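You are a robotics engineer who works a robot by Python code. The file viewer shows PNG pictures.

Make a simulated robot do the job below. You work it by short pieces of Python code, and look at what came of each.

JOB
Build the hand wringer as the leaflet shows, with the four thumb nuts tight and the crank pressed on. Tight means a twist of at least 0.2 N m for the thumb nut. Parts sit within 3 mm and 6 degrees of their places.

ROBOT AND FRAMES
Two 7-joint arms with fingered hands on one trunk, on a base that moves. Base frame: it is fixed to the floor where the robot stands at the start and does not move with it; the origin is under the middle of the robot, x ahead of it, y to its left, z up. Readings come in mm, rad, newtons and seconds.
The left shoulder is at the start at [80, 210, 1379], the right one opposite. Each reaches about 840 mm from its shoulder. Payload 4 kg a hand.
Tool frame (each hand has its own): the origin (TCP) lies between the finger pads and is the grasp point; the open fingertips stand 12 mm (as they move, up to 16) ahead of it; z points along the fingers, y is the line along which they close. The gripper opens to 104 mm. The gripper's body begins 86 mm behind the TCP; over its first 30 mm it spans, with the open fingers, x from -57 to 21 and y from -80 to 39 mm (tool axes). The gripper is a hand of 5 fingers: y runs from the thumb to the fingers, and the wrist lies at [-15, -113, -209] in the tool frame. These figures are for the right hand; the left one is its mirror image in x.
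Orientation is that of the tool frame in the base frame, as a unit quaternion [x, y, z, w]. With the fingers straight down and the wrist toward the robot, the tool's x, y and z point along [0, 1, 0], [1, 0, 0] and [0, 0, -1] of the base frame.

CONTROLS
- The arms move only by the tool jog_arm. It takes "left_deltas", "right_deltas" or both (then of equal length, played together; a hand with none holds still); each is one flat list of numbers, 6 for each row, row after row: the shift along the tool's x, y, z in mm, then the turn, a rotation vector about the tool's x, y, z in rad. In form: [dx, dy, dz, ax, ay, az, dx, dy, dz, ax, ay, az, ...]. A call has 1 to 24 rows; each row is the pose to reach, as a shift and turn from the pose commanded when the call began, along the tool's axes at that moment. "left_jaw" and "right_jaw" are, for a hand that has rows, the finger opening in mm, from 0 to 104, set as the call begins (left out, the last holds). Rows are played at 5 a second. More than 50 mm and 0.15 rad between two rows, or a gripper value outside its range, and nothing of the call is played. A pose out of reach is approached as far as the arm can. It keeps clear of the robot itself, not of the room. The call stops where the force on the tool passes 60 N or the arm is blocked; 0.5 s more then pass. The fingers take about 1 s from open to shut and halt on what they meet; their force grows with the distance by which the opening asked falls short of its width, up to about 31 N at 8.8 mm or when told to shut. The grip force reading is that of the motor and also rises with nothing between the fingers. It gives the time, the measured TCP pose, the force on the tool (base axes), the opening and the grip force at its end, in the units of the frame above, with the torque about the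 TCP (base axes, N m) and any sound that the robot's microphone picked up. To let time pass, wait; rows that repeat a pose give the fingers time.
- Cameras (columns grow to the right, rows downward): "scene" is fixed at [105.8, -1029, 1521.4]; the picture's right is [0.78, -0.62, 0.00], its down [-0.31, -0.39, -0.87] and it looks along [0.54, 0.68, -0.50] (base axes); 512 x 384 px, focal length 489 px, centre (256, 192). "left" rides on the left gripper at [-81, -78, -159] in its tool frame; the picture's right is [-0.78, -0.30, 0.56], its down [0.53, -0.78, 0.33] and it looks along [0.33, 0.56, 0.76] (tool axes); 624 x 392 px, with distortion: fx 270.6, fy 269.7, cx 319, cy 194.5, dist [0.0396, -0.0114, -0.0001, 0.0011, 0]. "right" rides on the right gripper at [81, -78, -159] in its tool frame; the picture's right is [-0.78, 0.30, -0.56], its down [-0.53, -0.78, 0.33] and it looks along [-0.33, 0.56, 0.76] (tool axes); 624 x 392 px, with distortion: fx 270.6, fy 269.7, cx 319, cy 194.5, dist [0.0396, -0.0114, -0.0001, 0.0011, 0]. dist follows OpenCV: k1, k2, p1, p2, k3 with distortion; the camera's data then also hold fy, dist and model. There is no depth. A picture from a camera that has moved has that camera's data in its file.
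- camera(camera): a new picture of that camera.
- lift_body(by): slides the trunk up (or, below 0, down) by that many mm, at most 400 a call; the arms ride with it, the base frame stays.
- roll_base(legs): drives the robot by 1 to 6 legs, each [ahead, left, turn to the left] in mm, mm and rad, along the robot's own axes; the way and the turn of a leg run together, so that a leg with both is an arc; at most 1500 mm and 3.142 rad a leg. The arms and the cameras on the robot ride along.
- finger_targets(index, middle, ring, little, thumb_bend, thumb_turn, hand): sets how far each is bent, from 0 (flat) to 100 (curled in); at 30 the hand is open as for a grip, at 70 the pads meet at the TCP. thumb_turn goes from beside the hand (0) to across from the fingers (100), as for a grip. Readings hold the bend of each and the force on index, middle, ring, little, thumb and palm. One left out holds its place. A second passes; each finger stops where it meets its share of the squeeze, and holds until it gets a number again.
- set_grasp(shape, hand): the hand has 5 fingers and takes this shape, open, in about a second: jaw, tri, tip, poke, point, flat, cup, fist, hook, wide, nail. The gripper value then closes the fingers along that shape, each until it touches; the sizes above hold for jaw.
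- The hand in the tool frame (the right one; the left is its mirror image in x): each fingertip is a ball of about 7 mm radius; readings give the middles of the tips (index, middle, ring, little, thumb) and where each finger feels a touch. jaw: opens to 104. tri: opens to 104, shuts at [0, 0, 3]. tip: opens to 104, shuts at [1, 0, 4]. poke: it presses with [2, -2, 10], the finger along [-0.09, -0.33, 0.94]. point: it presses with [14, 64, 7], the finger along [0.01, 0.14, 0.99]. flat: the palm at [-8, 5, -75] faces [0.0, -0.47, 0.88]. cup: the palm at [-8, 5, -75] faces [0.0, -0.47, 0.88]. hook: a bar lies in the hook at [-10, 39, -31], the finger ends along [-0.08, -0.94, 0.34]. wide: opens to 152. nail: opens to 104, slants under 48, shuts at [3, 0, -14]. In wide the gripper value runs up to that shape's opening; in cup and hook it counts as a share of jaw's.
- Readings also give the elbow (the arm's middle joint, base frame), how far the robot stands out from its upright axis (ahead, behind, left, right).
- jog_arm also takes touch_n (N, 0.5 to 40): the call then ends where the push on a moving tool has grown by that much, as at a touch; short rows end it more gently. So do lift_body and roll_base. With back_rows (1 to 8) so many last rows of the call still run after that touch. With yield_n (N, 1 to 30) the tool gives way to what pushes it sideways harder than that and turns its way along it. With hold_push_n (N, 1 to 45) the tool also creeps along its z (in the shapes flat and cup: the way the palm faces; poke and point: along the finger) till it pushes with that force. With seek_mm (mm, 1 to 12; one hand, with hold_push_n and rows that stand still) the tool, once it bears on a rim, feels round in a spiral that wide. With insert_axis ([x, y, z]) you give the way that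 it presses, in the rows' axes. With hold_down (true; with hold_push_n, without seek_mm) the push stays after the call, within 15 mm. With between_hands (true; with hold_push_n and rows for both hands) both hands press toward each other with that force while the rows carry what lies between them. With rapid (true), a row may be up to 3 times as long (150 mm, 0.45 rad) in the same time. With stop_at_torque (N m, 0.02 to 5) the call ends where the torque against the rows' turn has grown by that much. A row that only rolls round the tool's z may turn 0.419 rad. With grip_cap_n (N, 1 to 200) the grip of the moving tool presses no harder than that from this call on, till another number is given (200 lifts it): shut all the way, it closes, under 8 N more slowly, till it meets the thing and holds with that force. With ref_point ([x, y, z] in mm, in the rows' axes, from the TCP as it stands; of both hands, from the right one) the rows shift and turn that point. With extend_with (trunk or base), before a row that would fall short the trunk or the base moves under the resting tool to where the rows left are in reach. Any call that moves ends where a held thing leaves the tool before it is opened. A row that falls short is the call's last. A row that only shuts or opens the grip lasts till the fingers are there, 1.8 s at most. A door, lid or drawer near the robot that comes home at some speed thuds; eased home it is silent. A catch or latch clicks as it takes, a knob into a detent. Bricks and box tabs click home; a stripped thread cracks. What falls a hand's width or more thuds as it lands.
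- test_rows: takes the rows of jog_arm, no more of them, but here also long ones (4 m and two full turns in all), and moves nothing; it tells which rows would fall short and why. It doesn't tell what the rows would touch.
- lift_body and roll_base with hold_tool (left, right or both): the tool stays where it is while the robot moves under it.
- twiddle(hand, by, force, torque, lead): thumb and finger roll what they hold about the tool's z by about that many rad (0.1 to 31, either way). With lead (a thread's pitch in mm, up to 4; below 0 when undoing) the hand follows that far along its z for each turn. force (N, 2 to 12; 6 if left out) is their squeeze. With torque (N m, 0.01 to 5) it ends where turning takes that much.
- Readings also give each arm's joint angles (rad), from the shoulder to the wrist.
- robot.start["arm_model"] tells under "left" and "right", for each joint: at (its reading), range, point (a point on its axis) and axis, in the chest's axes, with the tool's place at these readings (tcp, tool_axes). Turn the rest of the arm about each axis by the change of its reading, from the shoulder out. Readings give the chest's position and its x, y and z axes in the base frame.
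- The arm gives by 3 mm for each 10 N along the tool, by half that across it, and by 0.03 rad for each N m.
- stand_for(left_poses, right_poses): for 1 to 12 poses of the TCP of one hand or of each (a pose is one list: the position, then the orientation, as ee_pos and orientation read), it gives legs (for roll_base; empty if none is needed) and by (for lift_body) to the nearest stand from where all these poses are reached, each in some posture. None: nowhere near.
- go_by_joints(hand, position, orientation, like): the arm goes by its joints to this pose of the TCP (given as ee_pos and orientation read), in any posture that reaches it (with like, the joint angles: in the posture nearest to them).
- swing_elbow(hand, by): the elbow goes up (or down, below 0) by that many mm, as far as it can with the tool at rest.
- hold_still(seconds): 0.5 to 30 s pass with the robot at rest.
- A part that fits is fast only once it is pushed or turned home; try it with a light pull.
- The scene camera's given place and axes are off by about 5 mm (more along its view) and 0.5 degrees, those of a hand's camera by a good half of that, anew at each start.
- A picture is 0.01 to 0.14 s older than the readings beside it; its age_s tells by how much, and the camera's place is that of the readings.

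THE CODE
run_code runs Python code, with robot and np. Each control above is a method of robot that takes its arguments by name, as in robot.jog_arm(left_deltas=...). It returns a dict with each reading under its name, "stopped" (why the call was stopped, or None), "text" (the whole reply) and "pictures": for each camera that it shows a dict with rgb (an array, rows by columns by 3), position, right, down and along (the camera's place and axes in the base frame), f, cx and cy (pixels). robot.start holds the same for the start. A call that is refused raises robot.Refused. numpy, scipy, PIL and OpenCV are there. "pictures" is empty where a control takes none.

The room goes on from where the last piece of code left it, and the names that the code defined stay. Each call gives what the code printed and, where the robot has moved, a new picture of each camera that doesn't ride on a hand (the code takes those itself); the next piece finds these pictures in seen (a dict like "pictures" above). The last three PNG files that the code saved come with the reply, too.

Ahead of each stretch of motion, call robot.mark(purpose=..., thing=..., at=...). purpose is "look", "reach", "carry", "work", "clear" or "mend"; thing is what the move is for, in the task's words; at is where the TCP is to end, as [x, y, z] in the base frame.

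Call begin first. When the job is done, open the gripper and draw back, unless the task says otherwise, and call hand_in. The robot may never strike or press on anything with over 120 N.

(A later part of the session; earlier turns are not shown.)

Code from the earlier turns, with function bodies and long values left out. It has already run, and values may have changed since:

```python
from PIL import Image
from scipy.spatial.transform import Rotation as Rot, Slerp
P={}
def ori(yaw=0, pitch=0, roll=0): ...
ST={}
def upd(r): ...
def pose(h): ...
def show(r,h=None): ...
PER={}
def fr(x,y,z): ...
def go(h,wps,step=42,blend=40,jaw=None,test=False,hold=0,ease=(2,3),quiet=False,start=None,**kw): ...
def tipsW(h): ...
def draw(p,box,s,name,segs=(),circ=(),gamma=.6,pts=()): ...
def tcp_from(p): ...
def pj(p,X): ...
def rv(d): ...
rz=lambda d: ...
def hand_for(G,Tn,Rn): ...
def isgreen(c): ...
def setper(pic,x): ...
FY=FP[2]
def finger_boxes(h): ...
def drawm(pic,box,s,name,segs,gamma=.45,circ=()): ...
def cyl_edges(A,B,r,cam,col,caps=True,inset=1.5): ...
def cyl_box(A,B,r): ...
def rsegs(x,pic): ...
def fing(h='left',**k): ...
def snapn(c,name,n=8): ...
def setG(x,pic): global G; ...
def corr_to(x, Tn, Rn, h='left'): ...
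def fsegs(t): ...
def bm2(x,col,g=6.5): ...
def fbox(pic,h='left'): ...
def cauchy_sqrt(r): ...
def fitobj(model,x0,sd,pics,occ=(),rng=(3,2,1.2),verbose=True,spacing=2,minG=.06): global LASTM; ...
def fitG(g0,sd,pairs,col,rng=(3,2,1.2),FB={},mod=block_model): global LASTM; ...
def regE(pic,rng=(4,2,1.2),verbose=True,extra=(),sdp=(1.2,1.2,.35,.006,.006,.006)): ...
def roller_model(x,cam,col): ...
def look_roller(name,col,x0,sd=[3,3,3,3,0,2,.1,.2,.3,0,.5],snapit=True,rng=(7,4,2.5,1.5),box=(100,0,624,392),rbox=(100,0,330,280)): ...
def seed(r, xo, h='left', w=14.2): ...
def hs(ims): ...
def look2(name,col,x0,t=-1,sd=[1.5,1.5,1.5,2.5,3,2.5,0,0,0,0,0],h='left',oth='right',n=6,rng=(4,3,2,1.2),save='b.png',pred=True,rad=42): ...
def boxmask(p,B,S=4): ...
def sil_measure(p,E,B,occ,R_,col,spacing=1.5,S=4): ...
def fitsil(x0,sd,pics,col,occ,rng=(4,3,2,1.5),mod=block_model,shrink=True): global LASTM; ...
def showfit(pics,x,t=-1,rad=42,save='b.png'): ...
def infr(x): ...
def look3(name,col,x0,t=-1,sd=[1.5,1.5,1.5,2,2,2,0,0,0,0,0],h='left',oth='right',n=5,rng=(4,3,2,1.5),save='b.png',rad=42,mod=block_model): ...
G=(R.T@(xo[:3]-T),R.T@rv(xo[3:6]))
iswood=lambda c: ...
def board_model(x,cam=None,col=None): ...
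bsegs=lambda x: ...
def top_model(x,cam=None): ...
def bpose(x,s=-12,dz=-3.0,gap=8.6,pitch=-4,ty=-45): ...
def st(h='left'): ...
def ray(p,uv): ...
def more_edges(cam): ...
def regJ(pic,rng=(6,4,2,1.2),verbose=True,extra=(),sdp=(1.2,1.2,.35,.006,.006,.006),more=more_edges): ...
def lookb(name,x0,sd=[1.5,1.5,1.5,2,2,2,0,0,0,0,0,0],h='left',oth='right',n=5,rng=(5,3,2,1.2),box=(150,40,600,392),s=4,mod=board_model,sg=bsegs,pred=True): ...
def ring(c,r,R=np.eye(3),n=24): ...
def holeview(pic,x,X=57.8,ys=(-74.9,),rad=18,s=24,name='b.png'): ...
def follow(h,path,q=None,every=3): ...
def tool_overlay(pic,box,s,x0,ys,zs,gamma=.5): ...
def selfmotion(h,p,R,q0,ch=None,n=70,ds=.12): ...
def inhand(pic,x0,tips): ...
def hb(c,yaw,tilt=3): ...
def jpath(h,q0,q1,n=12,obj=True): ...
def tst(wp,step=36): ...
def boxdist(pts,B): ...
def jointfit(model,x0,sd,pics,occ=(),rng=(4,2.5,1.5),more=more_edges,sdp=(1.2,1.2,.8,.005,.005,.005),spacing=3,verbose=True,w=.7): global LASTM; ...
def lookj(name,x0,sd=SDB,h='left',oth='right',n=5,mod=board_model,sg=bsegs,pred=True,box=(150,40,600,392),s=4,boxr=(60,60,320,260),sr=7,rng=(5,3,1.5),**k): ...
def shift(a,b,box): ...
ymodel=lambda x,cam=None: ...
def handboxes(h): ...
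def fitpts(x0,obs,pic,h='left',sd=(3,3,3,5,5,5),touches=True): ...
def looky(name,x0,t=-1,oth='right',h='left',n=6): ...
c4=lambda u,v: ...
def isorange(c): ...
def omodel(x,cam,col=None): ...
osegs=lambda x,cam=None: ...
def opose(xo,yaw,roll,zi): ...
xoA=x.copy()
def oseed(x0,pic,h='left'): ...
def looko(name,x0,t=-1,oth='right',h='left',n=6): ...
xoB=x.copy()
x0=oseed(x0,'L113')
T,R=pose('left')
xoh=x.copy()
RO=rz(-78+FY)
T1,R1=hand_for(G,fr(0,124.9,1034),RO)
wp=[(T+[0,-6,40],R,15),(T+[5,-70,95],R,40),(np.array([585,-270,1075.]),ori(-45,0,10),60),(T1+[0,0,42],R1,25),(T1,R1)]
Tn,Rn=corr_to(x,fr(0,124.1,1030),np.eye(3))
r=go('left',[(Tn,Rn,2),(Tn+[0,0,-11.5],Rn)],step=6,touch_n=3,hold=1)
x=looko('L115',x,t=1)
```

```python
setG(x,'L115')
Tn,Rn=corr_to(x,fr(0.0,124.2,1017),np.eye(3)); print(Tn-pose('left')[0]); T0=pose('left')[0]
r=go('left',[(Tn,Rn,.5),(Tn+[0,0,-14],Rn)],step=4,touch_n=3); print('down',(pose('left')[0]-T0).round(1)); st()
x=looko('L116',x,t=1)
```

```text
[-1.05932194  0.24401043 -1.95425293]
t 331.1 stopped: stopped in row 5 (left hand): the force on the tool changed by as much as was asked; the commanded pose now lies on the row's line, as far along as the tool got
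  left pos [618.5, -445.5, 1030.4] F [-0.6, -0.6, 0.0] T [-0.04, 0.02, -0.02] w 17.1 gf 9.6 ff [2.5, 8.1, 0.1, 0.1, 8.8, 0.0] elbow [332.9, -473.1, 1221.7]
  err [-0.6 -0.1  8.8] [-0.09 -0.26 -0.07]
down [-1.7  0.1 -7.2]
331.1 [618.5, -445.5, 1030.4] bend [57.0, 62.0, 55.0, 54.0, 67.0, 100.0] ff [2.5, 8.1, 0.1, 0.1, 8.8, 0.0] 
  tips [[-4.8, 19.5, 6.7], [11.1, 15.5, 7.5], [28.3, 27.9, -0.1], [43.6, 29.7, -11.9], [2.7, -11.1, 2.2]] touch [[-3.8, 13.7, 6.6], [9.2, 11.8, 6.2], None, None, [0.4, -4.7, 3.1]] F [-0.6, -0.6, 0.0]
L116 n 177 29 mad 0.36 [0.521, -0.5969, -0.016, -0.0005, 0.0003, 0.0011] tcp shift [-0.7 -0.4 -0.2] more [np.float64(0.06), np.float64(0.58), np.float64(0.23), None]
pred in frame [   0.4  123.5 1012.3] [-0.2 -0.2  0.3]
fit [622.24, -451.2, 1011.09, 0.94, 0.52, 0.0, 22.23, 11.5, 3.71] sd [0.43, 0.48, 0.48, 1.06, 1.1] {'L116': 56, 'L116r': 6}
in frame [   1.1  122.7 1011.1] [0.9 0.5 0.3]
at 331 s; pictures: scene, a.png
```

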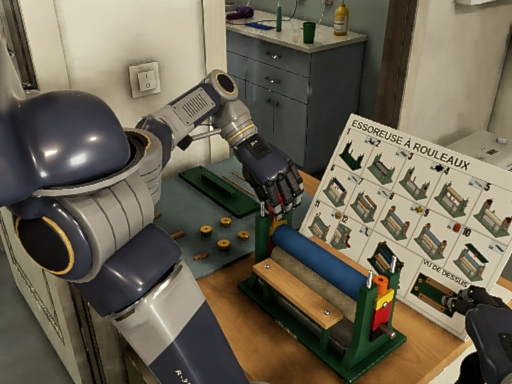

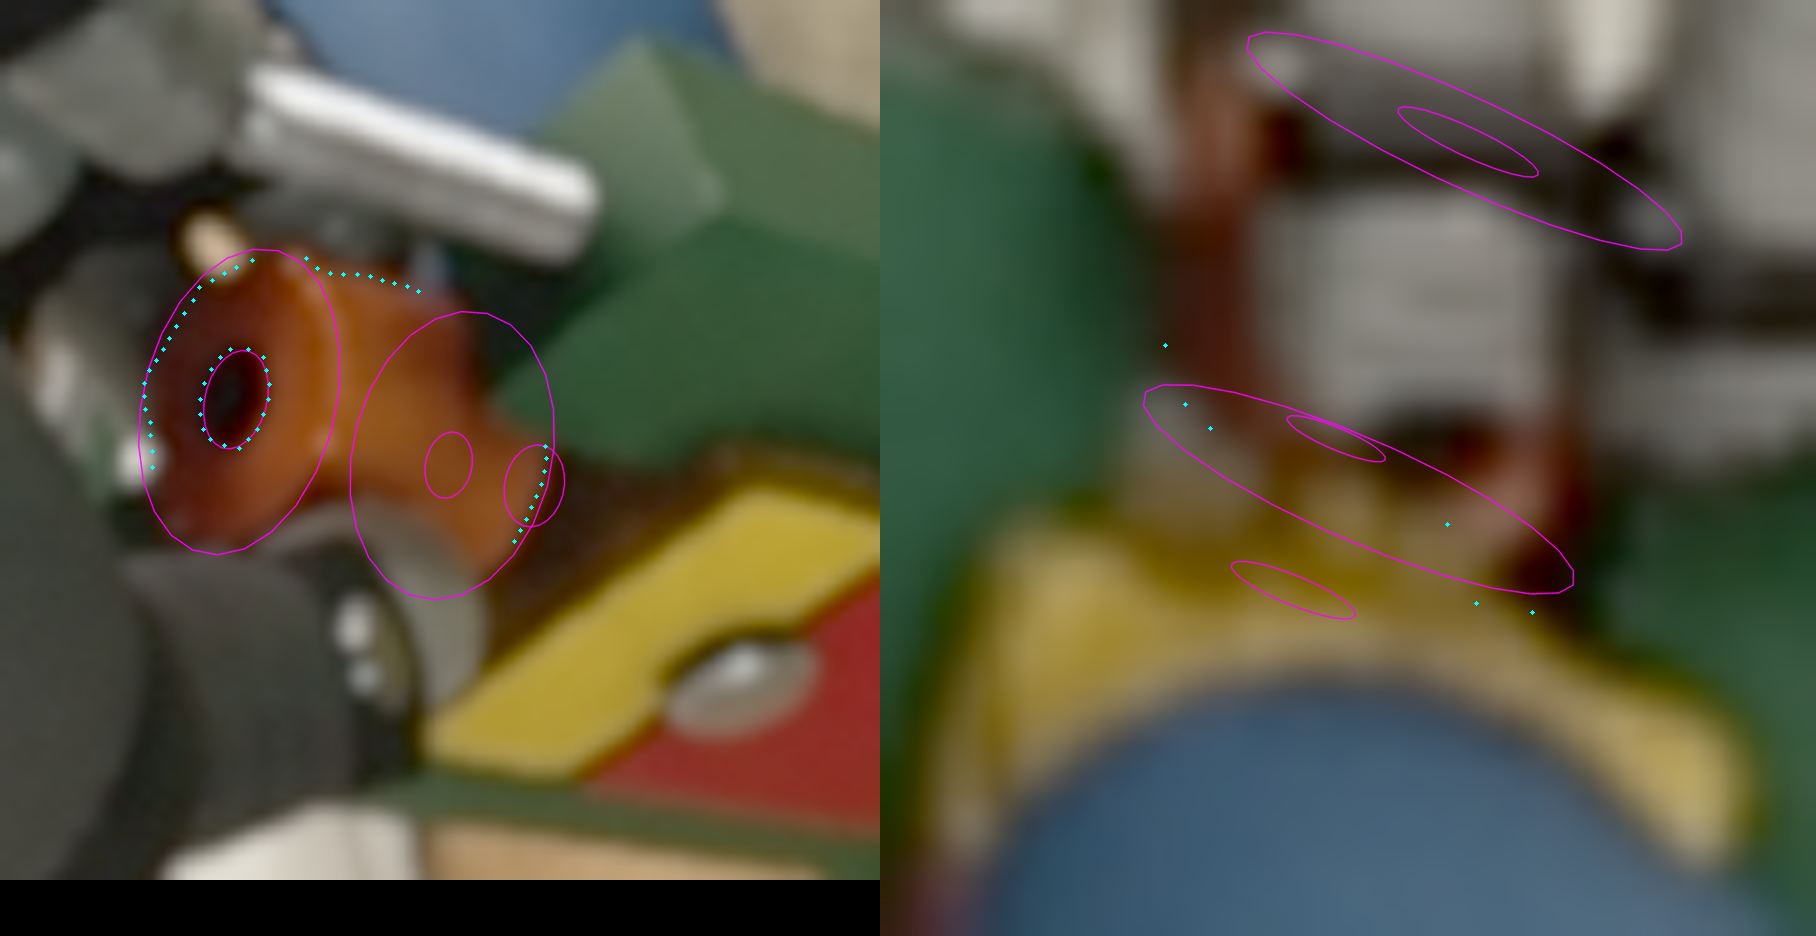

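```python
T,R=pose('left')
r=go('left',[(T+[-0.7,0.7,0.3],R,.3),(T+[-0.7,0.7,-9.5],R)],step=3,touch_n=5); print('down',(pose('left')[0]-T).round(1)); st()
x=looko('L117',x,t=1)
```

```text
t 332.8 stopped: None
  left pos [618.6, -445.0, 1023.1] F [-1.4, -2.2, 1.7] T [-0.05, -0.01, -0.09] w 17.1 gf 10.9 ff [2.6, 10.5, 0.0, 0.0, 8.7, 0.0] elbow [328.7, -474.2, 1215.1]
  err [ 0.8 -0.2  2.2] [0. 0. 0.]
down [ 0.1  0.5 -7.3]
332.8 [618.6, -445.0, 1023.1] bend [57.0, 62.0, 55.0, 54.0, 67.0, 100.0] ff [2.6, 10.5, 0.0, 0.0, 8.7, 0.0] 
  tips [[-4.8, 19.5, 6.7], [11.1, 15.5, 7.5], [28.3, 27.9, -0.1], [43.6, 29.7, -11.9], [2.7, -11.1, 2.2]] touch [[-3.9, 13.9, 6.5], [10.8, 11.2, 5.8], None, None, [0.8, -6.8, 2.7]] F [-1.4, -2.2, 1.7]
L117 n 171 29 mad 0.5 [0.3101, -1.0401, -0.0107, -0.0011, 0.0, -0.0002] tcp shift [-0.9 -0.9  0.1] more [np.float64(0.13), np.float64(0.53), np.float64(1.15), None]
pred in frame [  -0.1  123.4 1003.8] [-0.3 -0.3  0.3]
fit [621.35, -449.63, 1005.68, -0.08, -4.65, 0.0, 22.23, 11.5, 3.71] sd [0.65, 0.62, 0.72, 1.29, 1.31] {'L117': 53, 'L117r': 2}
in frame [   0.2  124.3 1005.7] [-0.1 -4.7  0.3]
at 333 s; pictures: scene, a.png
```

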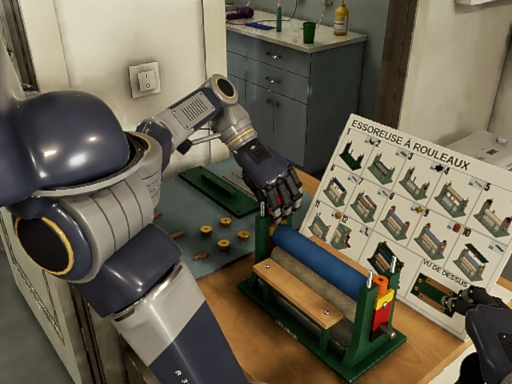

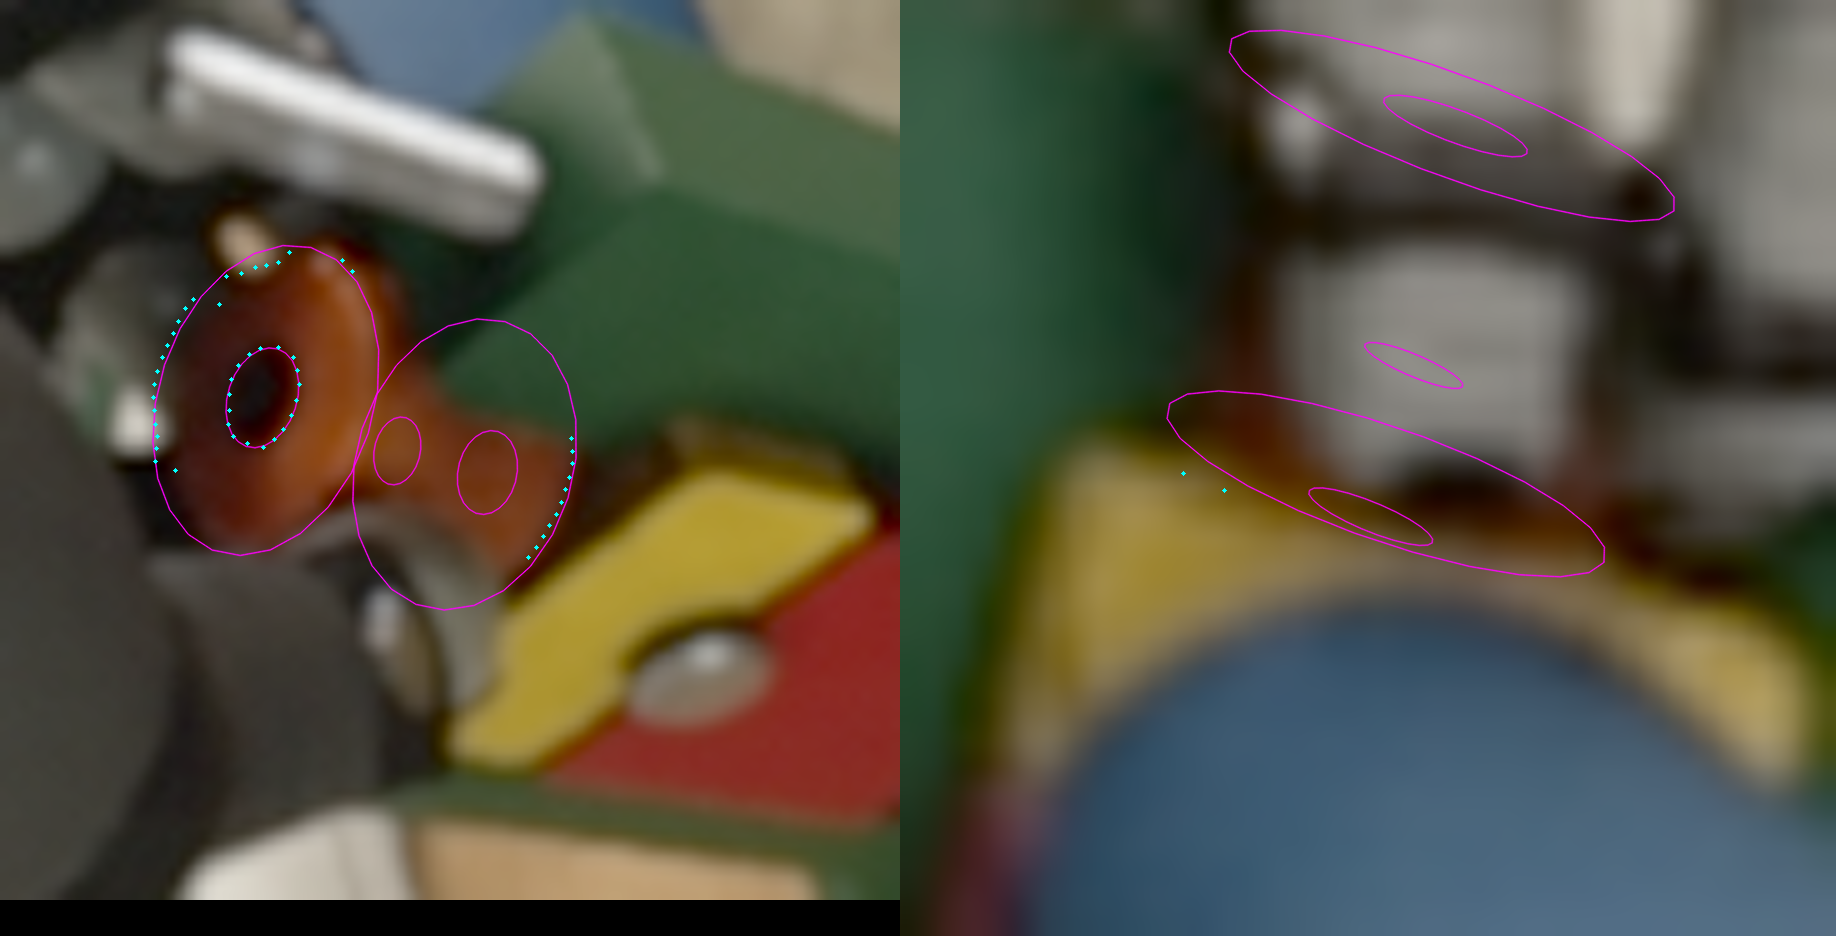

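```python
robot.mark(purpose='clear',thing='orange buffer',at=(pose('left')[0]+[0,0,70]).tolist())
r=upd(robot.jog_arm(left_deltas=[0]*6,left_jaw=40)); show(r,'left')
snapn('left','L118',4); snapn('right','L118r',6); setper('L118',PER['L117']); setper('L118r',PER['L117r']); st()
xp=np.r_[fr(0,124.9,1003.2),0,0,0,xoA[6:]]
ims=[]
for p in ('L118','L118r'):
    c=xp[:3]+[0,0,8]; u=np.ravel(pj(P[p],c)); hh=int(36*P[p]['f']/np.linalg.norm(c-P[p]['position'])); ims.append(draw(P[p],(int(u[0]-hh),int(u[1]-hh),int(u[0]+hh),int(u[1]+hh)),950//(2*hh),None,segs=osegs(xp),gamma=.5))
Image.fromarray(hs(ims)).save('b.png')
def plate_model(x,cam=None,col=None):
    col=col or isgreen; T=x[:3];R=rv(x[3:6]);hw,hl,th,hx,hy,hr,rw,rl,rh=x[6:15]; f=lambda *v:T+R@np.array(v,float); E=[]
    for z in(0,-th):
        for s in(1,-1): E+=[(f(s*hw,a,z),f(s*hw,b,z),col) for a,b in((-hl+3,-hl/3),(-hl/3,hl/3),(hl/3,hl-3))]+[(f(-hw+3,s*hl,z),f(hw-3,s*hl,z),col)]
    t=np.linspace(0,2*np.pi,9)
    for s in(1,-1):
        for k in(1,-1):
            q=[f(k*hx+hr/.96*np.cos(a),s*hy+hr/.96*np.sin(a),0) for a in t]; E+=[(a,b,col) for a,b in zip(q,q[1:])]
        E+=[(f(s*rw,-rl+5,rh),f(s*rw,rl-5,rh),col),(f(s*rw,-rl+5,0),f(s*rw,rl-5,0),col),(f(-rw+2,s*rl,rh),f(rw-2,s*rl,rh),col),(f(-rw+1,s*rl,0),f(rw-1,s*rl,0),col)]
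    return E,[(f(0,0,-th/2),R,np.array([hw-.2,hl-.2,th/2-.2])),(f(0,0,rh/2),R,np.array([rw-.2,rl-.2,rh/2-.2]))]
psegs=lambda x:[e[:2] for e in plate_model(x)[0]]
xpl=np.array([734.2,-95.8,879,0,0,-.4,38.5,140,10,28.3,125,3.7,7,71,18.])
ims=[draw(P[k],(0,0,624,392),3,None,segs=psegs(xpl),gamma=.6) for k in('L61','L62')]
Image.fromarray(ims[0]).save('a.png'); Image.fromarray(ims[1]).save('c.png')
```

```text
t 333.5 stopped: None
  left pos [619.3, -444.8, 1021.8] F [-0.8, -0.2, 0.7] T [0.01, -0.02, -0.03] w 8.8 gf 0.0 ff [0.0, 0.6, 0.0, 0.0, 0.1, 0.0] elbow [328.7, -474.2, 1215.1]
noise 8.1
333.5 [619.3, -444.8, 1021.8] bend [55.0, 59.0, 53.0, 52.0, 66.0, 100.0] ff [0.0, 0.6, 0.0, 0.0, 0.1, 0.0] 
  tips [[-5.3, 21.3, 6.6], [10.4, 18.5, 7.8], [27.1, 29.7, -0.3], [43.5, 32.3, -12.3], [2.3, -14.2, 2.5]] touch [None, [14.4, 12.6, 6.6], None, None, None] F [-0.8, -0.2, 0.7]
at 334 s; pictures: scene, b.png, a.png, c.png
```

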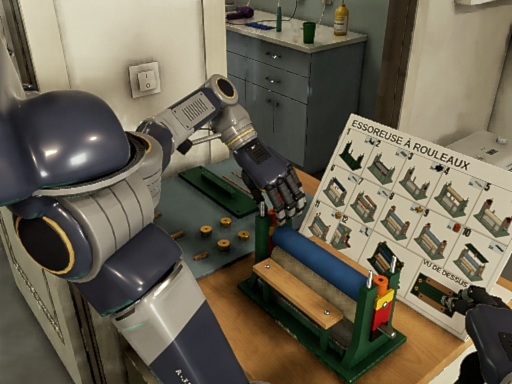

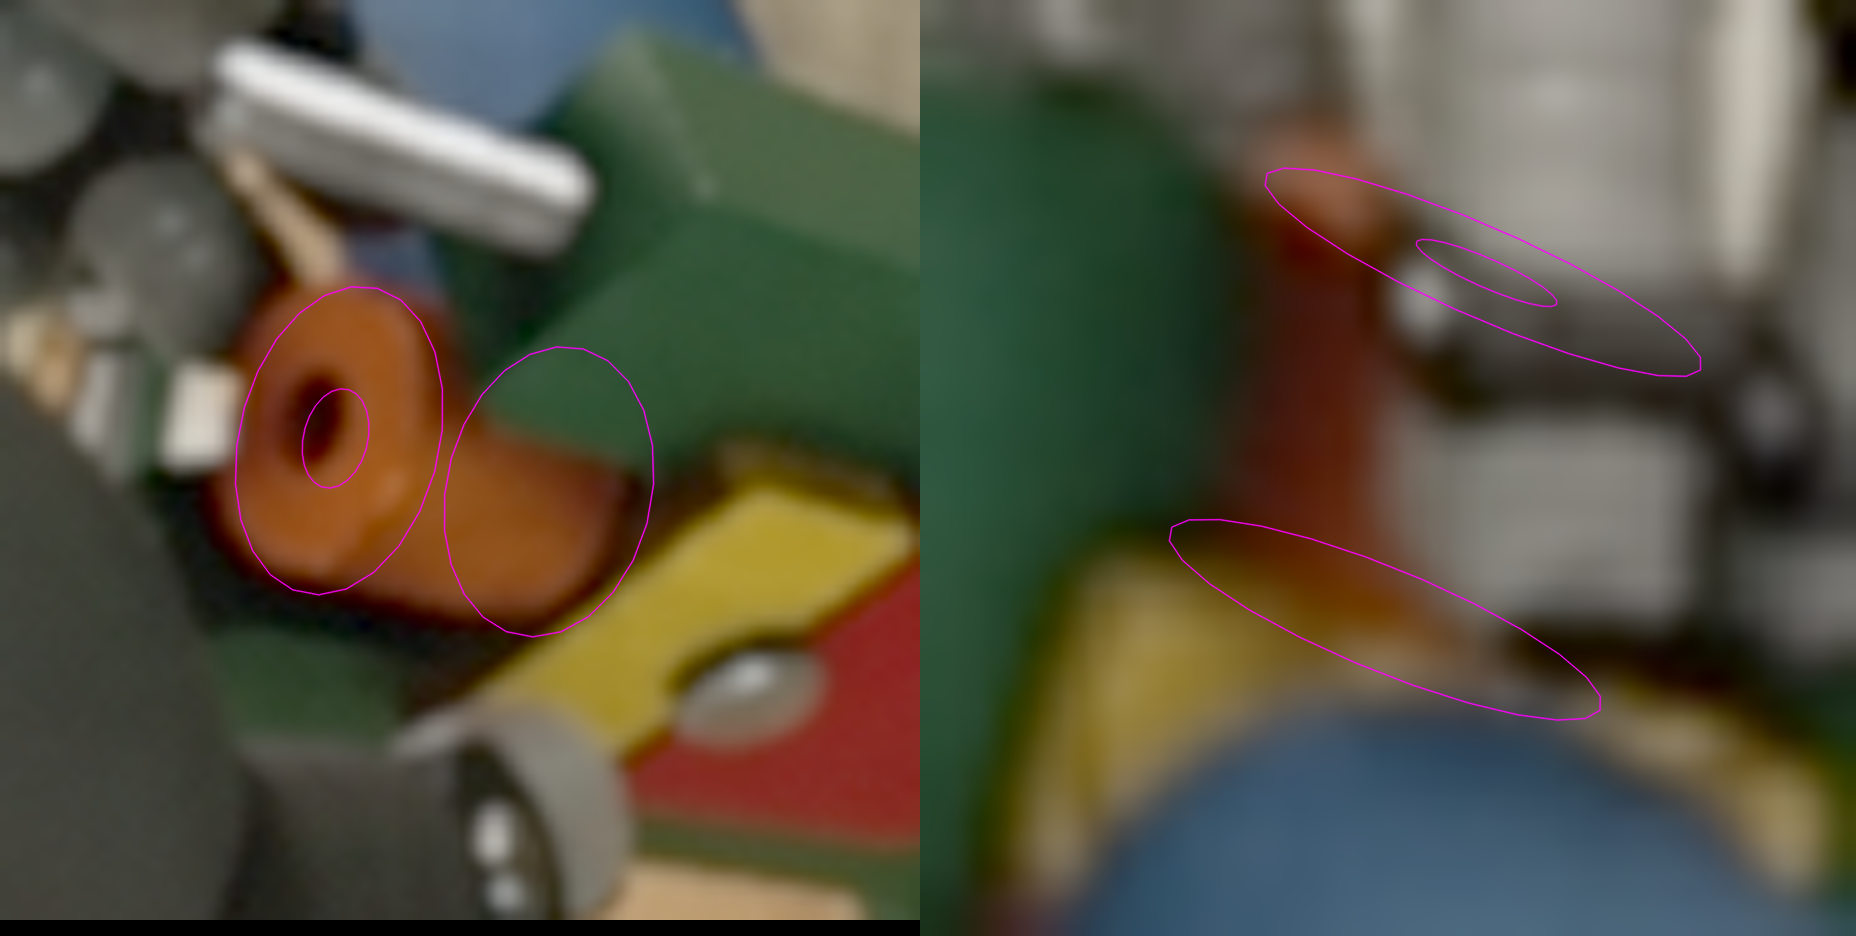

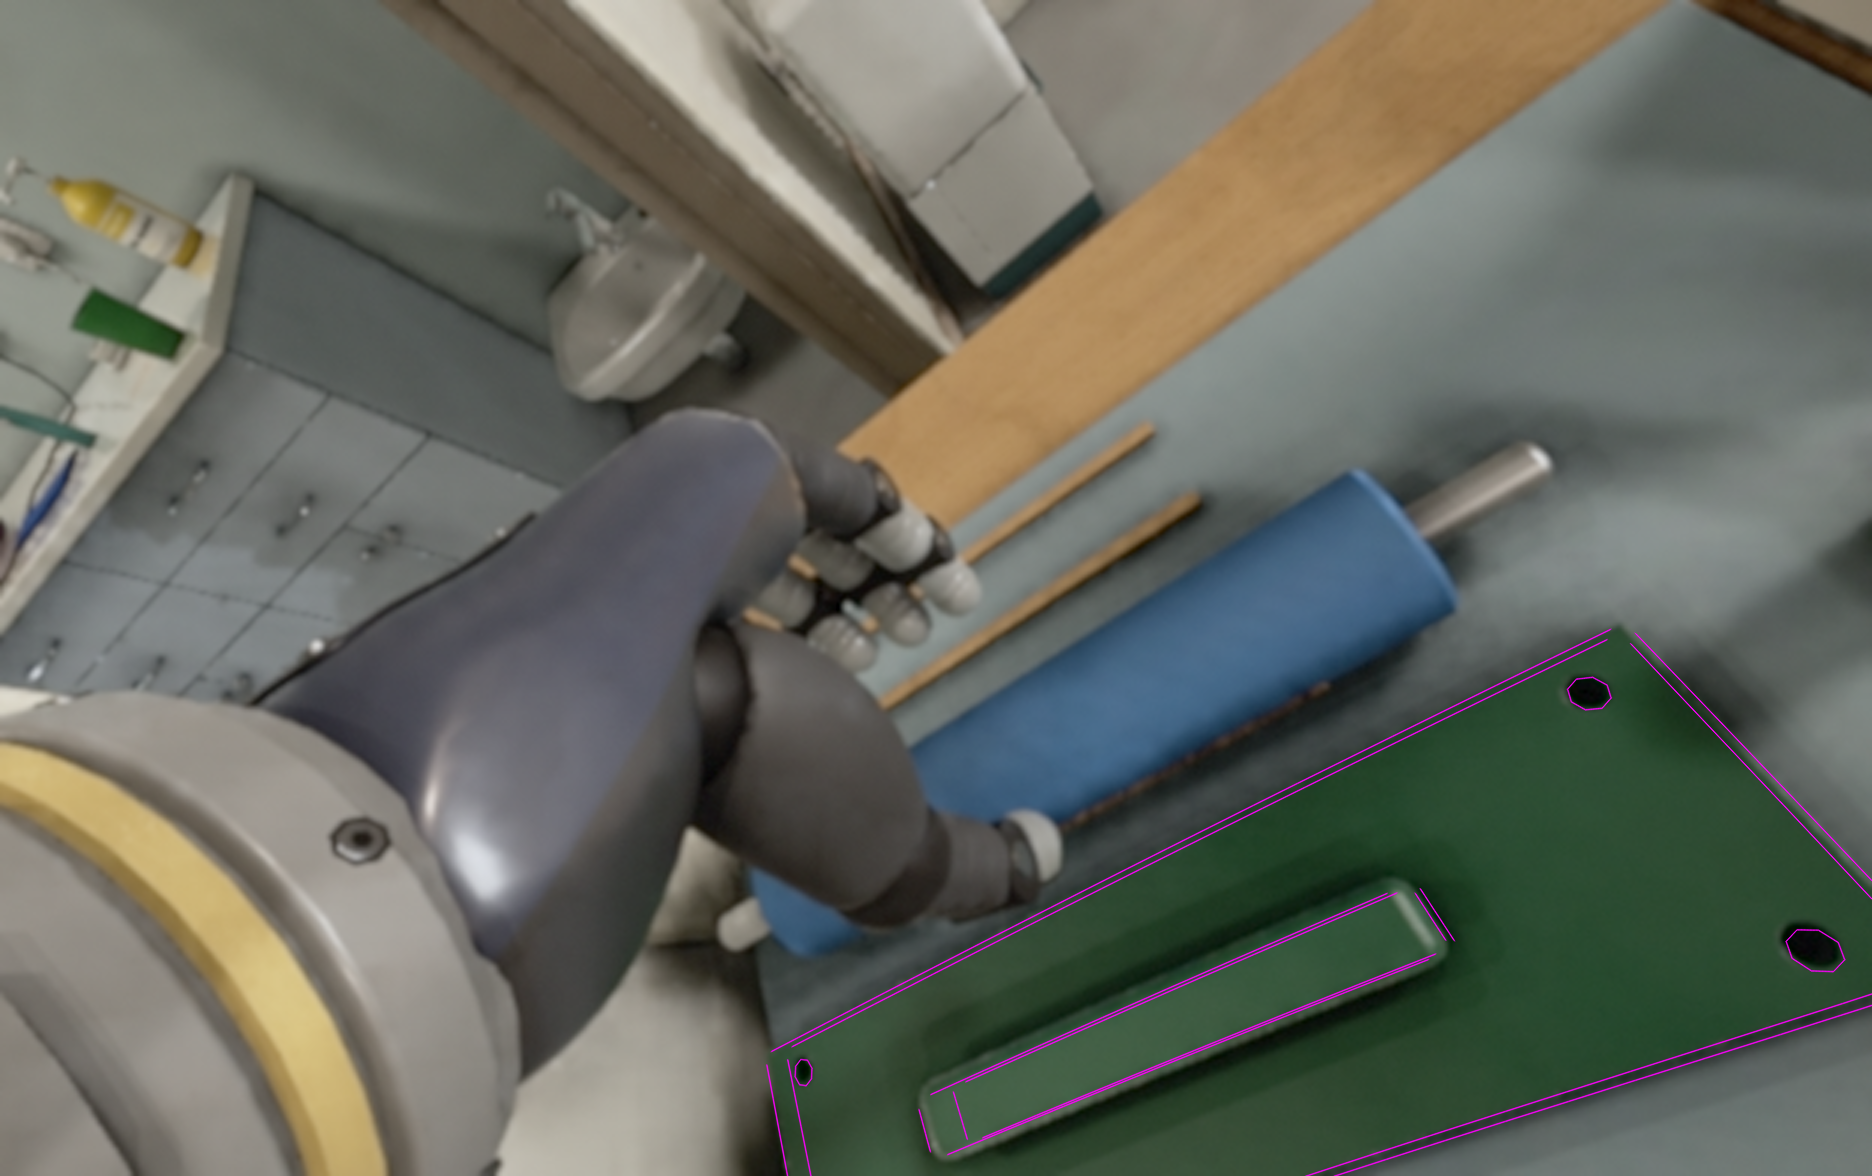

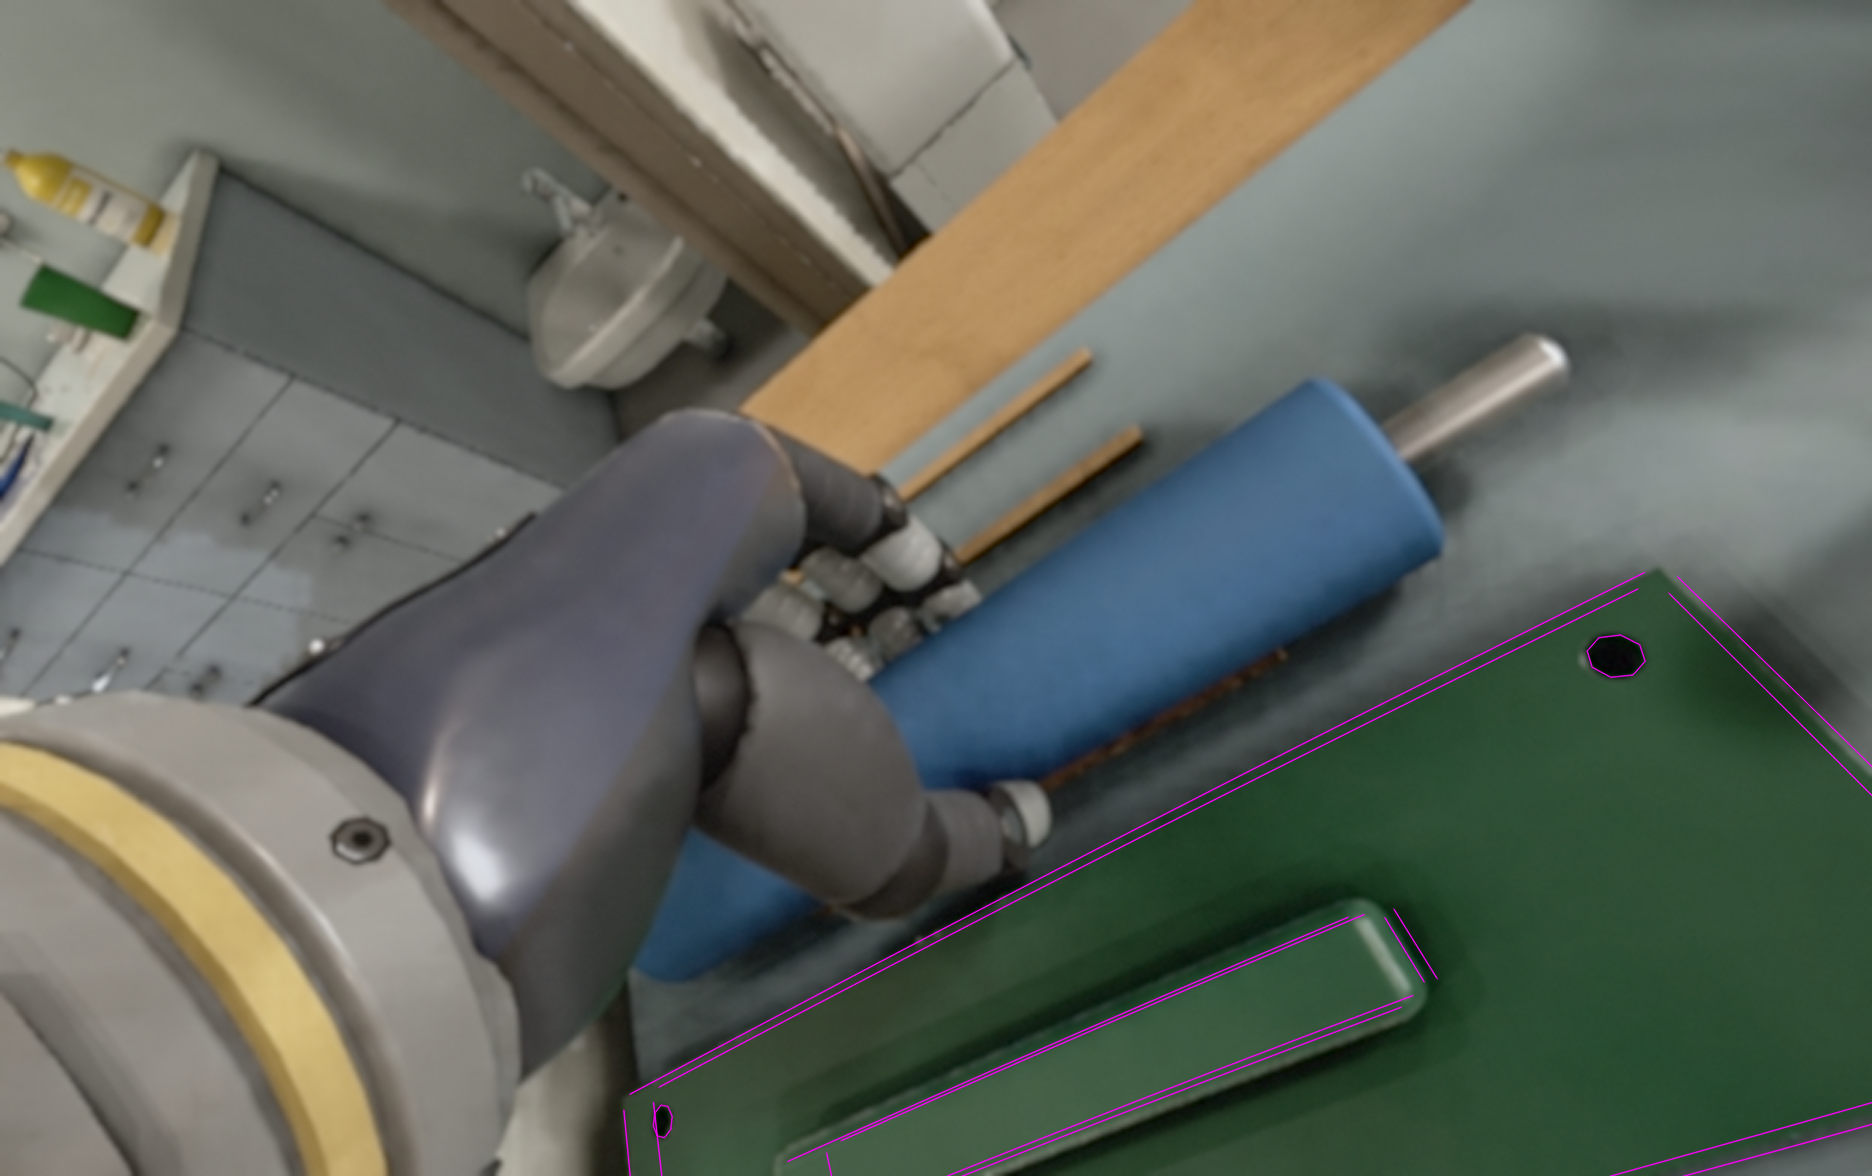

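```python
import inspect
print(pose('left'))
```

```text
(array([ 619.3, -444.8, 1021.8]), array([[ 0.97357546, -0.01163391,  0.22806904],
       [ 0.00766603, -0.99647366, -0.08355519],
       [ 0.22823686,  0.08309566, -0.97005311]]))
at 334 s; pictures: none, as the robot has not moved
```

```python
print([k for k in P.keys()])
for k in ['L61','L62','L70','L80','L105','L111']:
    print(k,P[k]['position'].round(0),pj(P[k],np.array(xpl[:3])).round(0))
xpl=np.array(xpl,float)
xp1=fitobj(plate_model,xpl,[3,3,1.5,.3,.3,2,2,3,1,.3,.3,.5,2,3,3],['L61','L62','L70','L80'],rng=(4,2.5,1.5))
```

```text
['S0', 'L0', 'R0', 'L1', 'R1', 'L2', 'L3', 'R2', 'L4', 'S1', 'R3', 'L5', 'L6', 'L7', 'R4', 'S2', 'L8', 'R5', 'S3', 'L9', 'R6', 'S4', 'L10', 'R7', 'S5', 'L11', 'R8', 'S6', 'L12', 'L13', 'L14', 'L15', 'L16', 'R9', 'S7', 'L17', 'L17r', 'L18', 'L18r', 'L19', 'R10', 'L20', 'L21', 'R11', 'R12', 'L22', 'L23', 'L23s', 'L24', 'L25', 'L26', 'L27', 'L28', 'L28s', 'L29', 'L30', 'L31', 'L31r', 'R13', 'L32', 'L32r', 'L33', 'L33r', 'L34', 'L34r', 'L35', 'L35r', 'L36', 'L36r', 'L37', 'L38', 'L38r', 'L39', 'L39s', 'R14', 'L40s', 'R15', 'L41', 'L41s', 'R16', 'L42', 'L43', 'L44', 'L44r', 'L44s', 'L45', 'L45r', 'L46', 'L46r', 'L47', 'L47r', 'L48', 'R17', 'L49', 'L50', 'L50r', 'L51', 'L51r', 'L52', 'L52r', 'L53', 'L53r', 'L54', 'L54r', 'R18', 'L55', 'L56', 'L57', 'L57r', 'L58', 'L58r', 'L59', 'L60', 'L61', 'R19', 'L62', 'L63', 'L63r', 'L64', 'L64r', 'L65', 'L65r', 'R20', 'L66', 'R21', 'L67', 'L68', 'L69', 'L70', 'L71', 'L72', 'L73', 'L74', 'L75', 'L76', 'L76r', 'L77', 'L77r', 'L78', 'L78r', 'L79', 'R22', 'L80', 'L81', 'L82', 'L83', 'L84', 'L85', 'L86', 'L86r', 'L87', 'L87r', 'L88', 'L88r', 'L89', 'L89r', 'L90', 'L90r', 'L91', 'L92', 'L93', 'L93r', 'L94', 'L94r', 'L95', 'L95r', 'L96', 'L96r', 'L97',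 'L97r', 'L98', 'L98r', 'L99', 'L100', 'L101', 'L101r', 'L102', 'L102r', 'L103', 'L103r', 'L104', 'L104r', 'L105', 'L106', 'L107', 'L107r', 'L108', 'L108r', 'L109', 'L109r', 'L110', 'L110r', 'L111', 'L112', 'L113', 'L114', 'L114r', 'L115', 'L115r', 'L116', 'L116r', 'L117', 'L117r', 'L118', 'L118r']
L61 [ 732. -185. 1112.] [390. 341.]
L62 [ 735. -186. 1057.] [361. 359.]
L70 [ 481. -263. 1072.] [238. 135.]
L80 [ 403. -259. 1062.] [230. 121.]
L105 [ 426. -112. 1076.] [311.  77.]
L111 [ 433.  -85. 1064.] [332.  50.]
fit [733.24, -95.33, 879.09, -0.13, 0.59, -0.37, 39.51, 139.45, 11.54, 29.29, 125.36, 3.95, 7.95, 69.54, 18.32] sd [0.06, 0.1, 0.1, 0.06, 0.16, 0.03, 0.09, 0.11, 0.25, 0.1, 0.11, 0.05, 0.04, 0.11, 0.14] {'L61': 201, 'L62': 162, 'L70': 197, 'L80': 163}
at 334 s; pictures: none, as the robot has not moved
```

```python
for k,nm in(('L61','a.png'),('L62','b.png')):
    drawm(k,(150,200,624,392),4,nm,psegs(xp1),gamma=.7)
drawm('L80',(120,60,400,200),7,'c.png',psegs(xp1),gamma=.7)
```

```text
at 334 s; pictures: a.png, b.png, c.png
```

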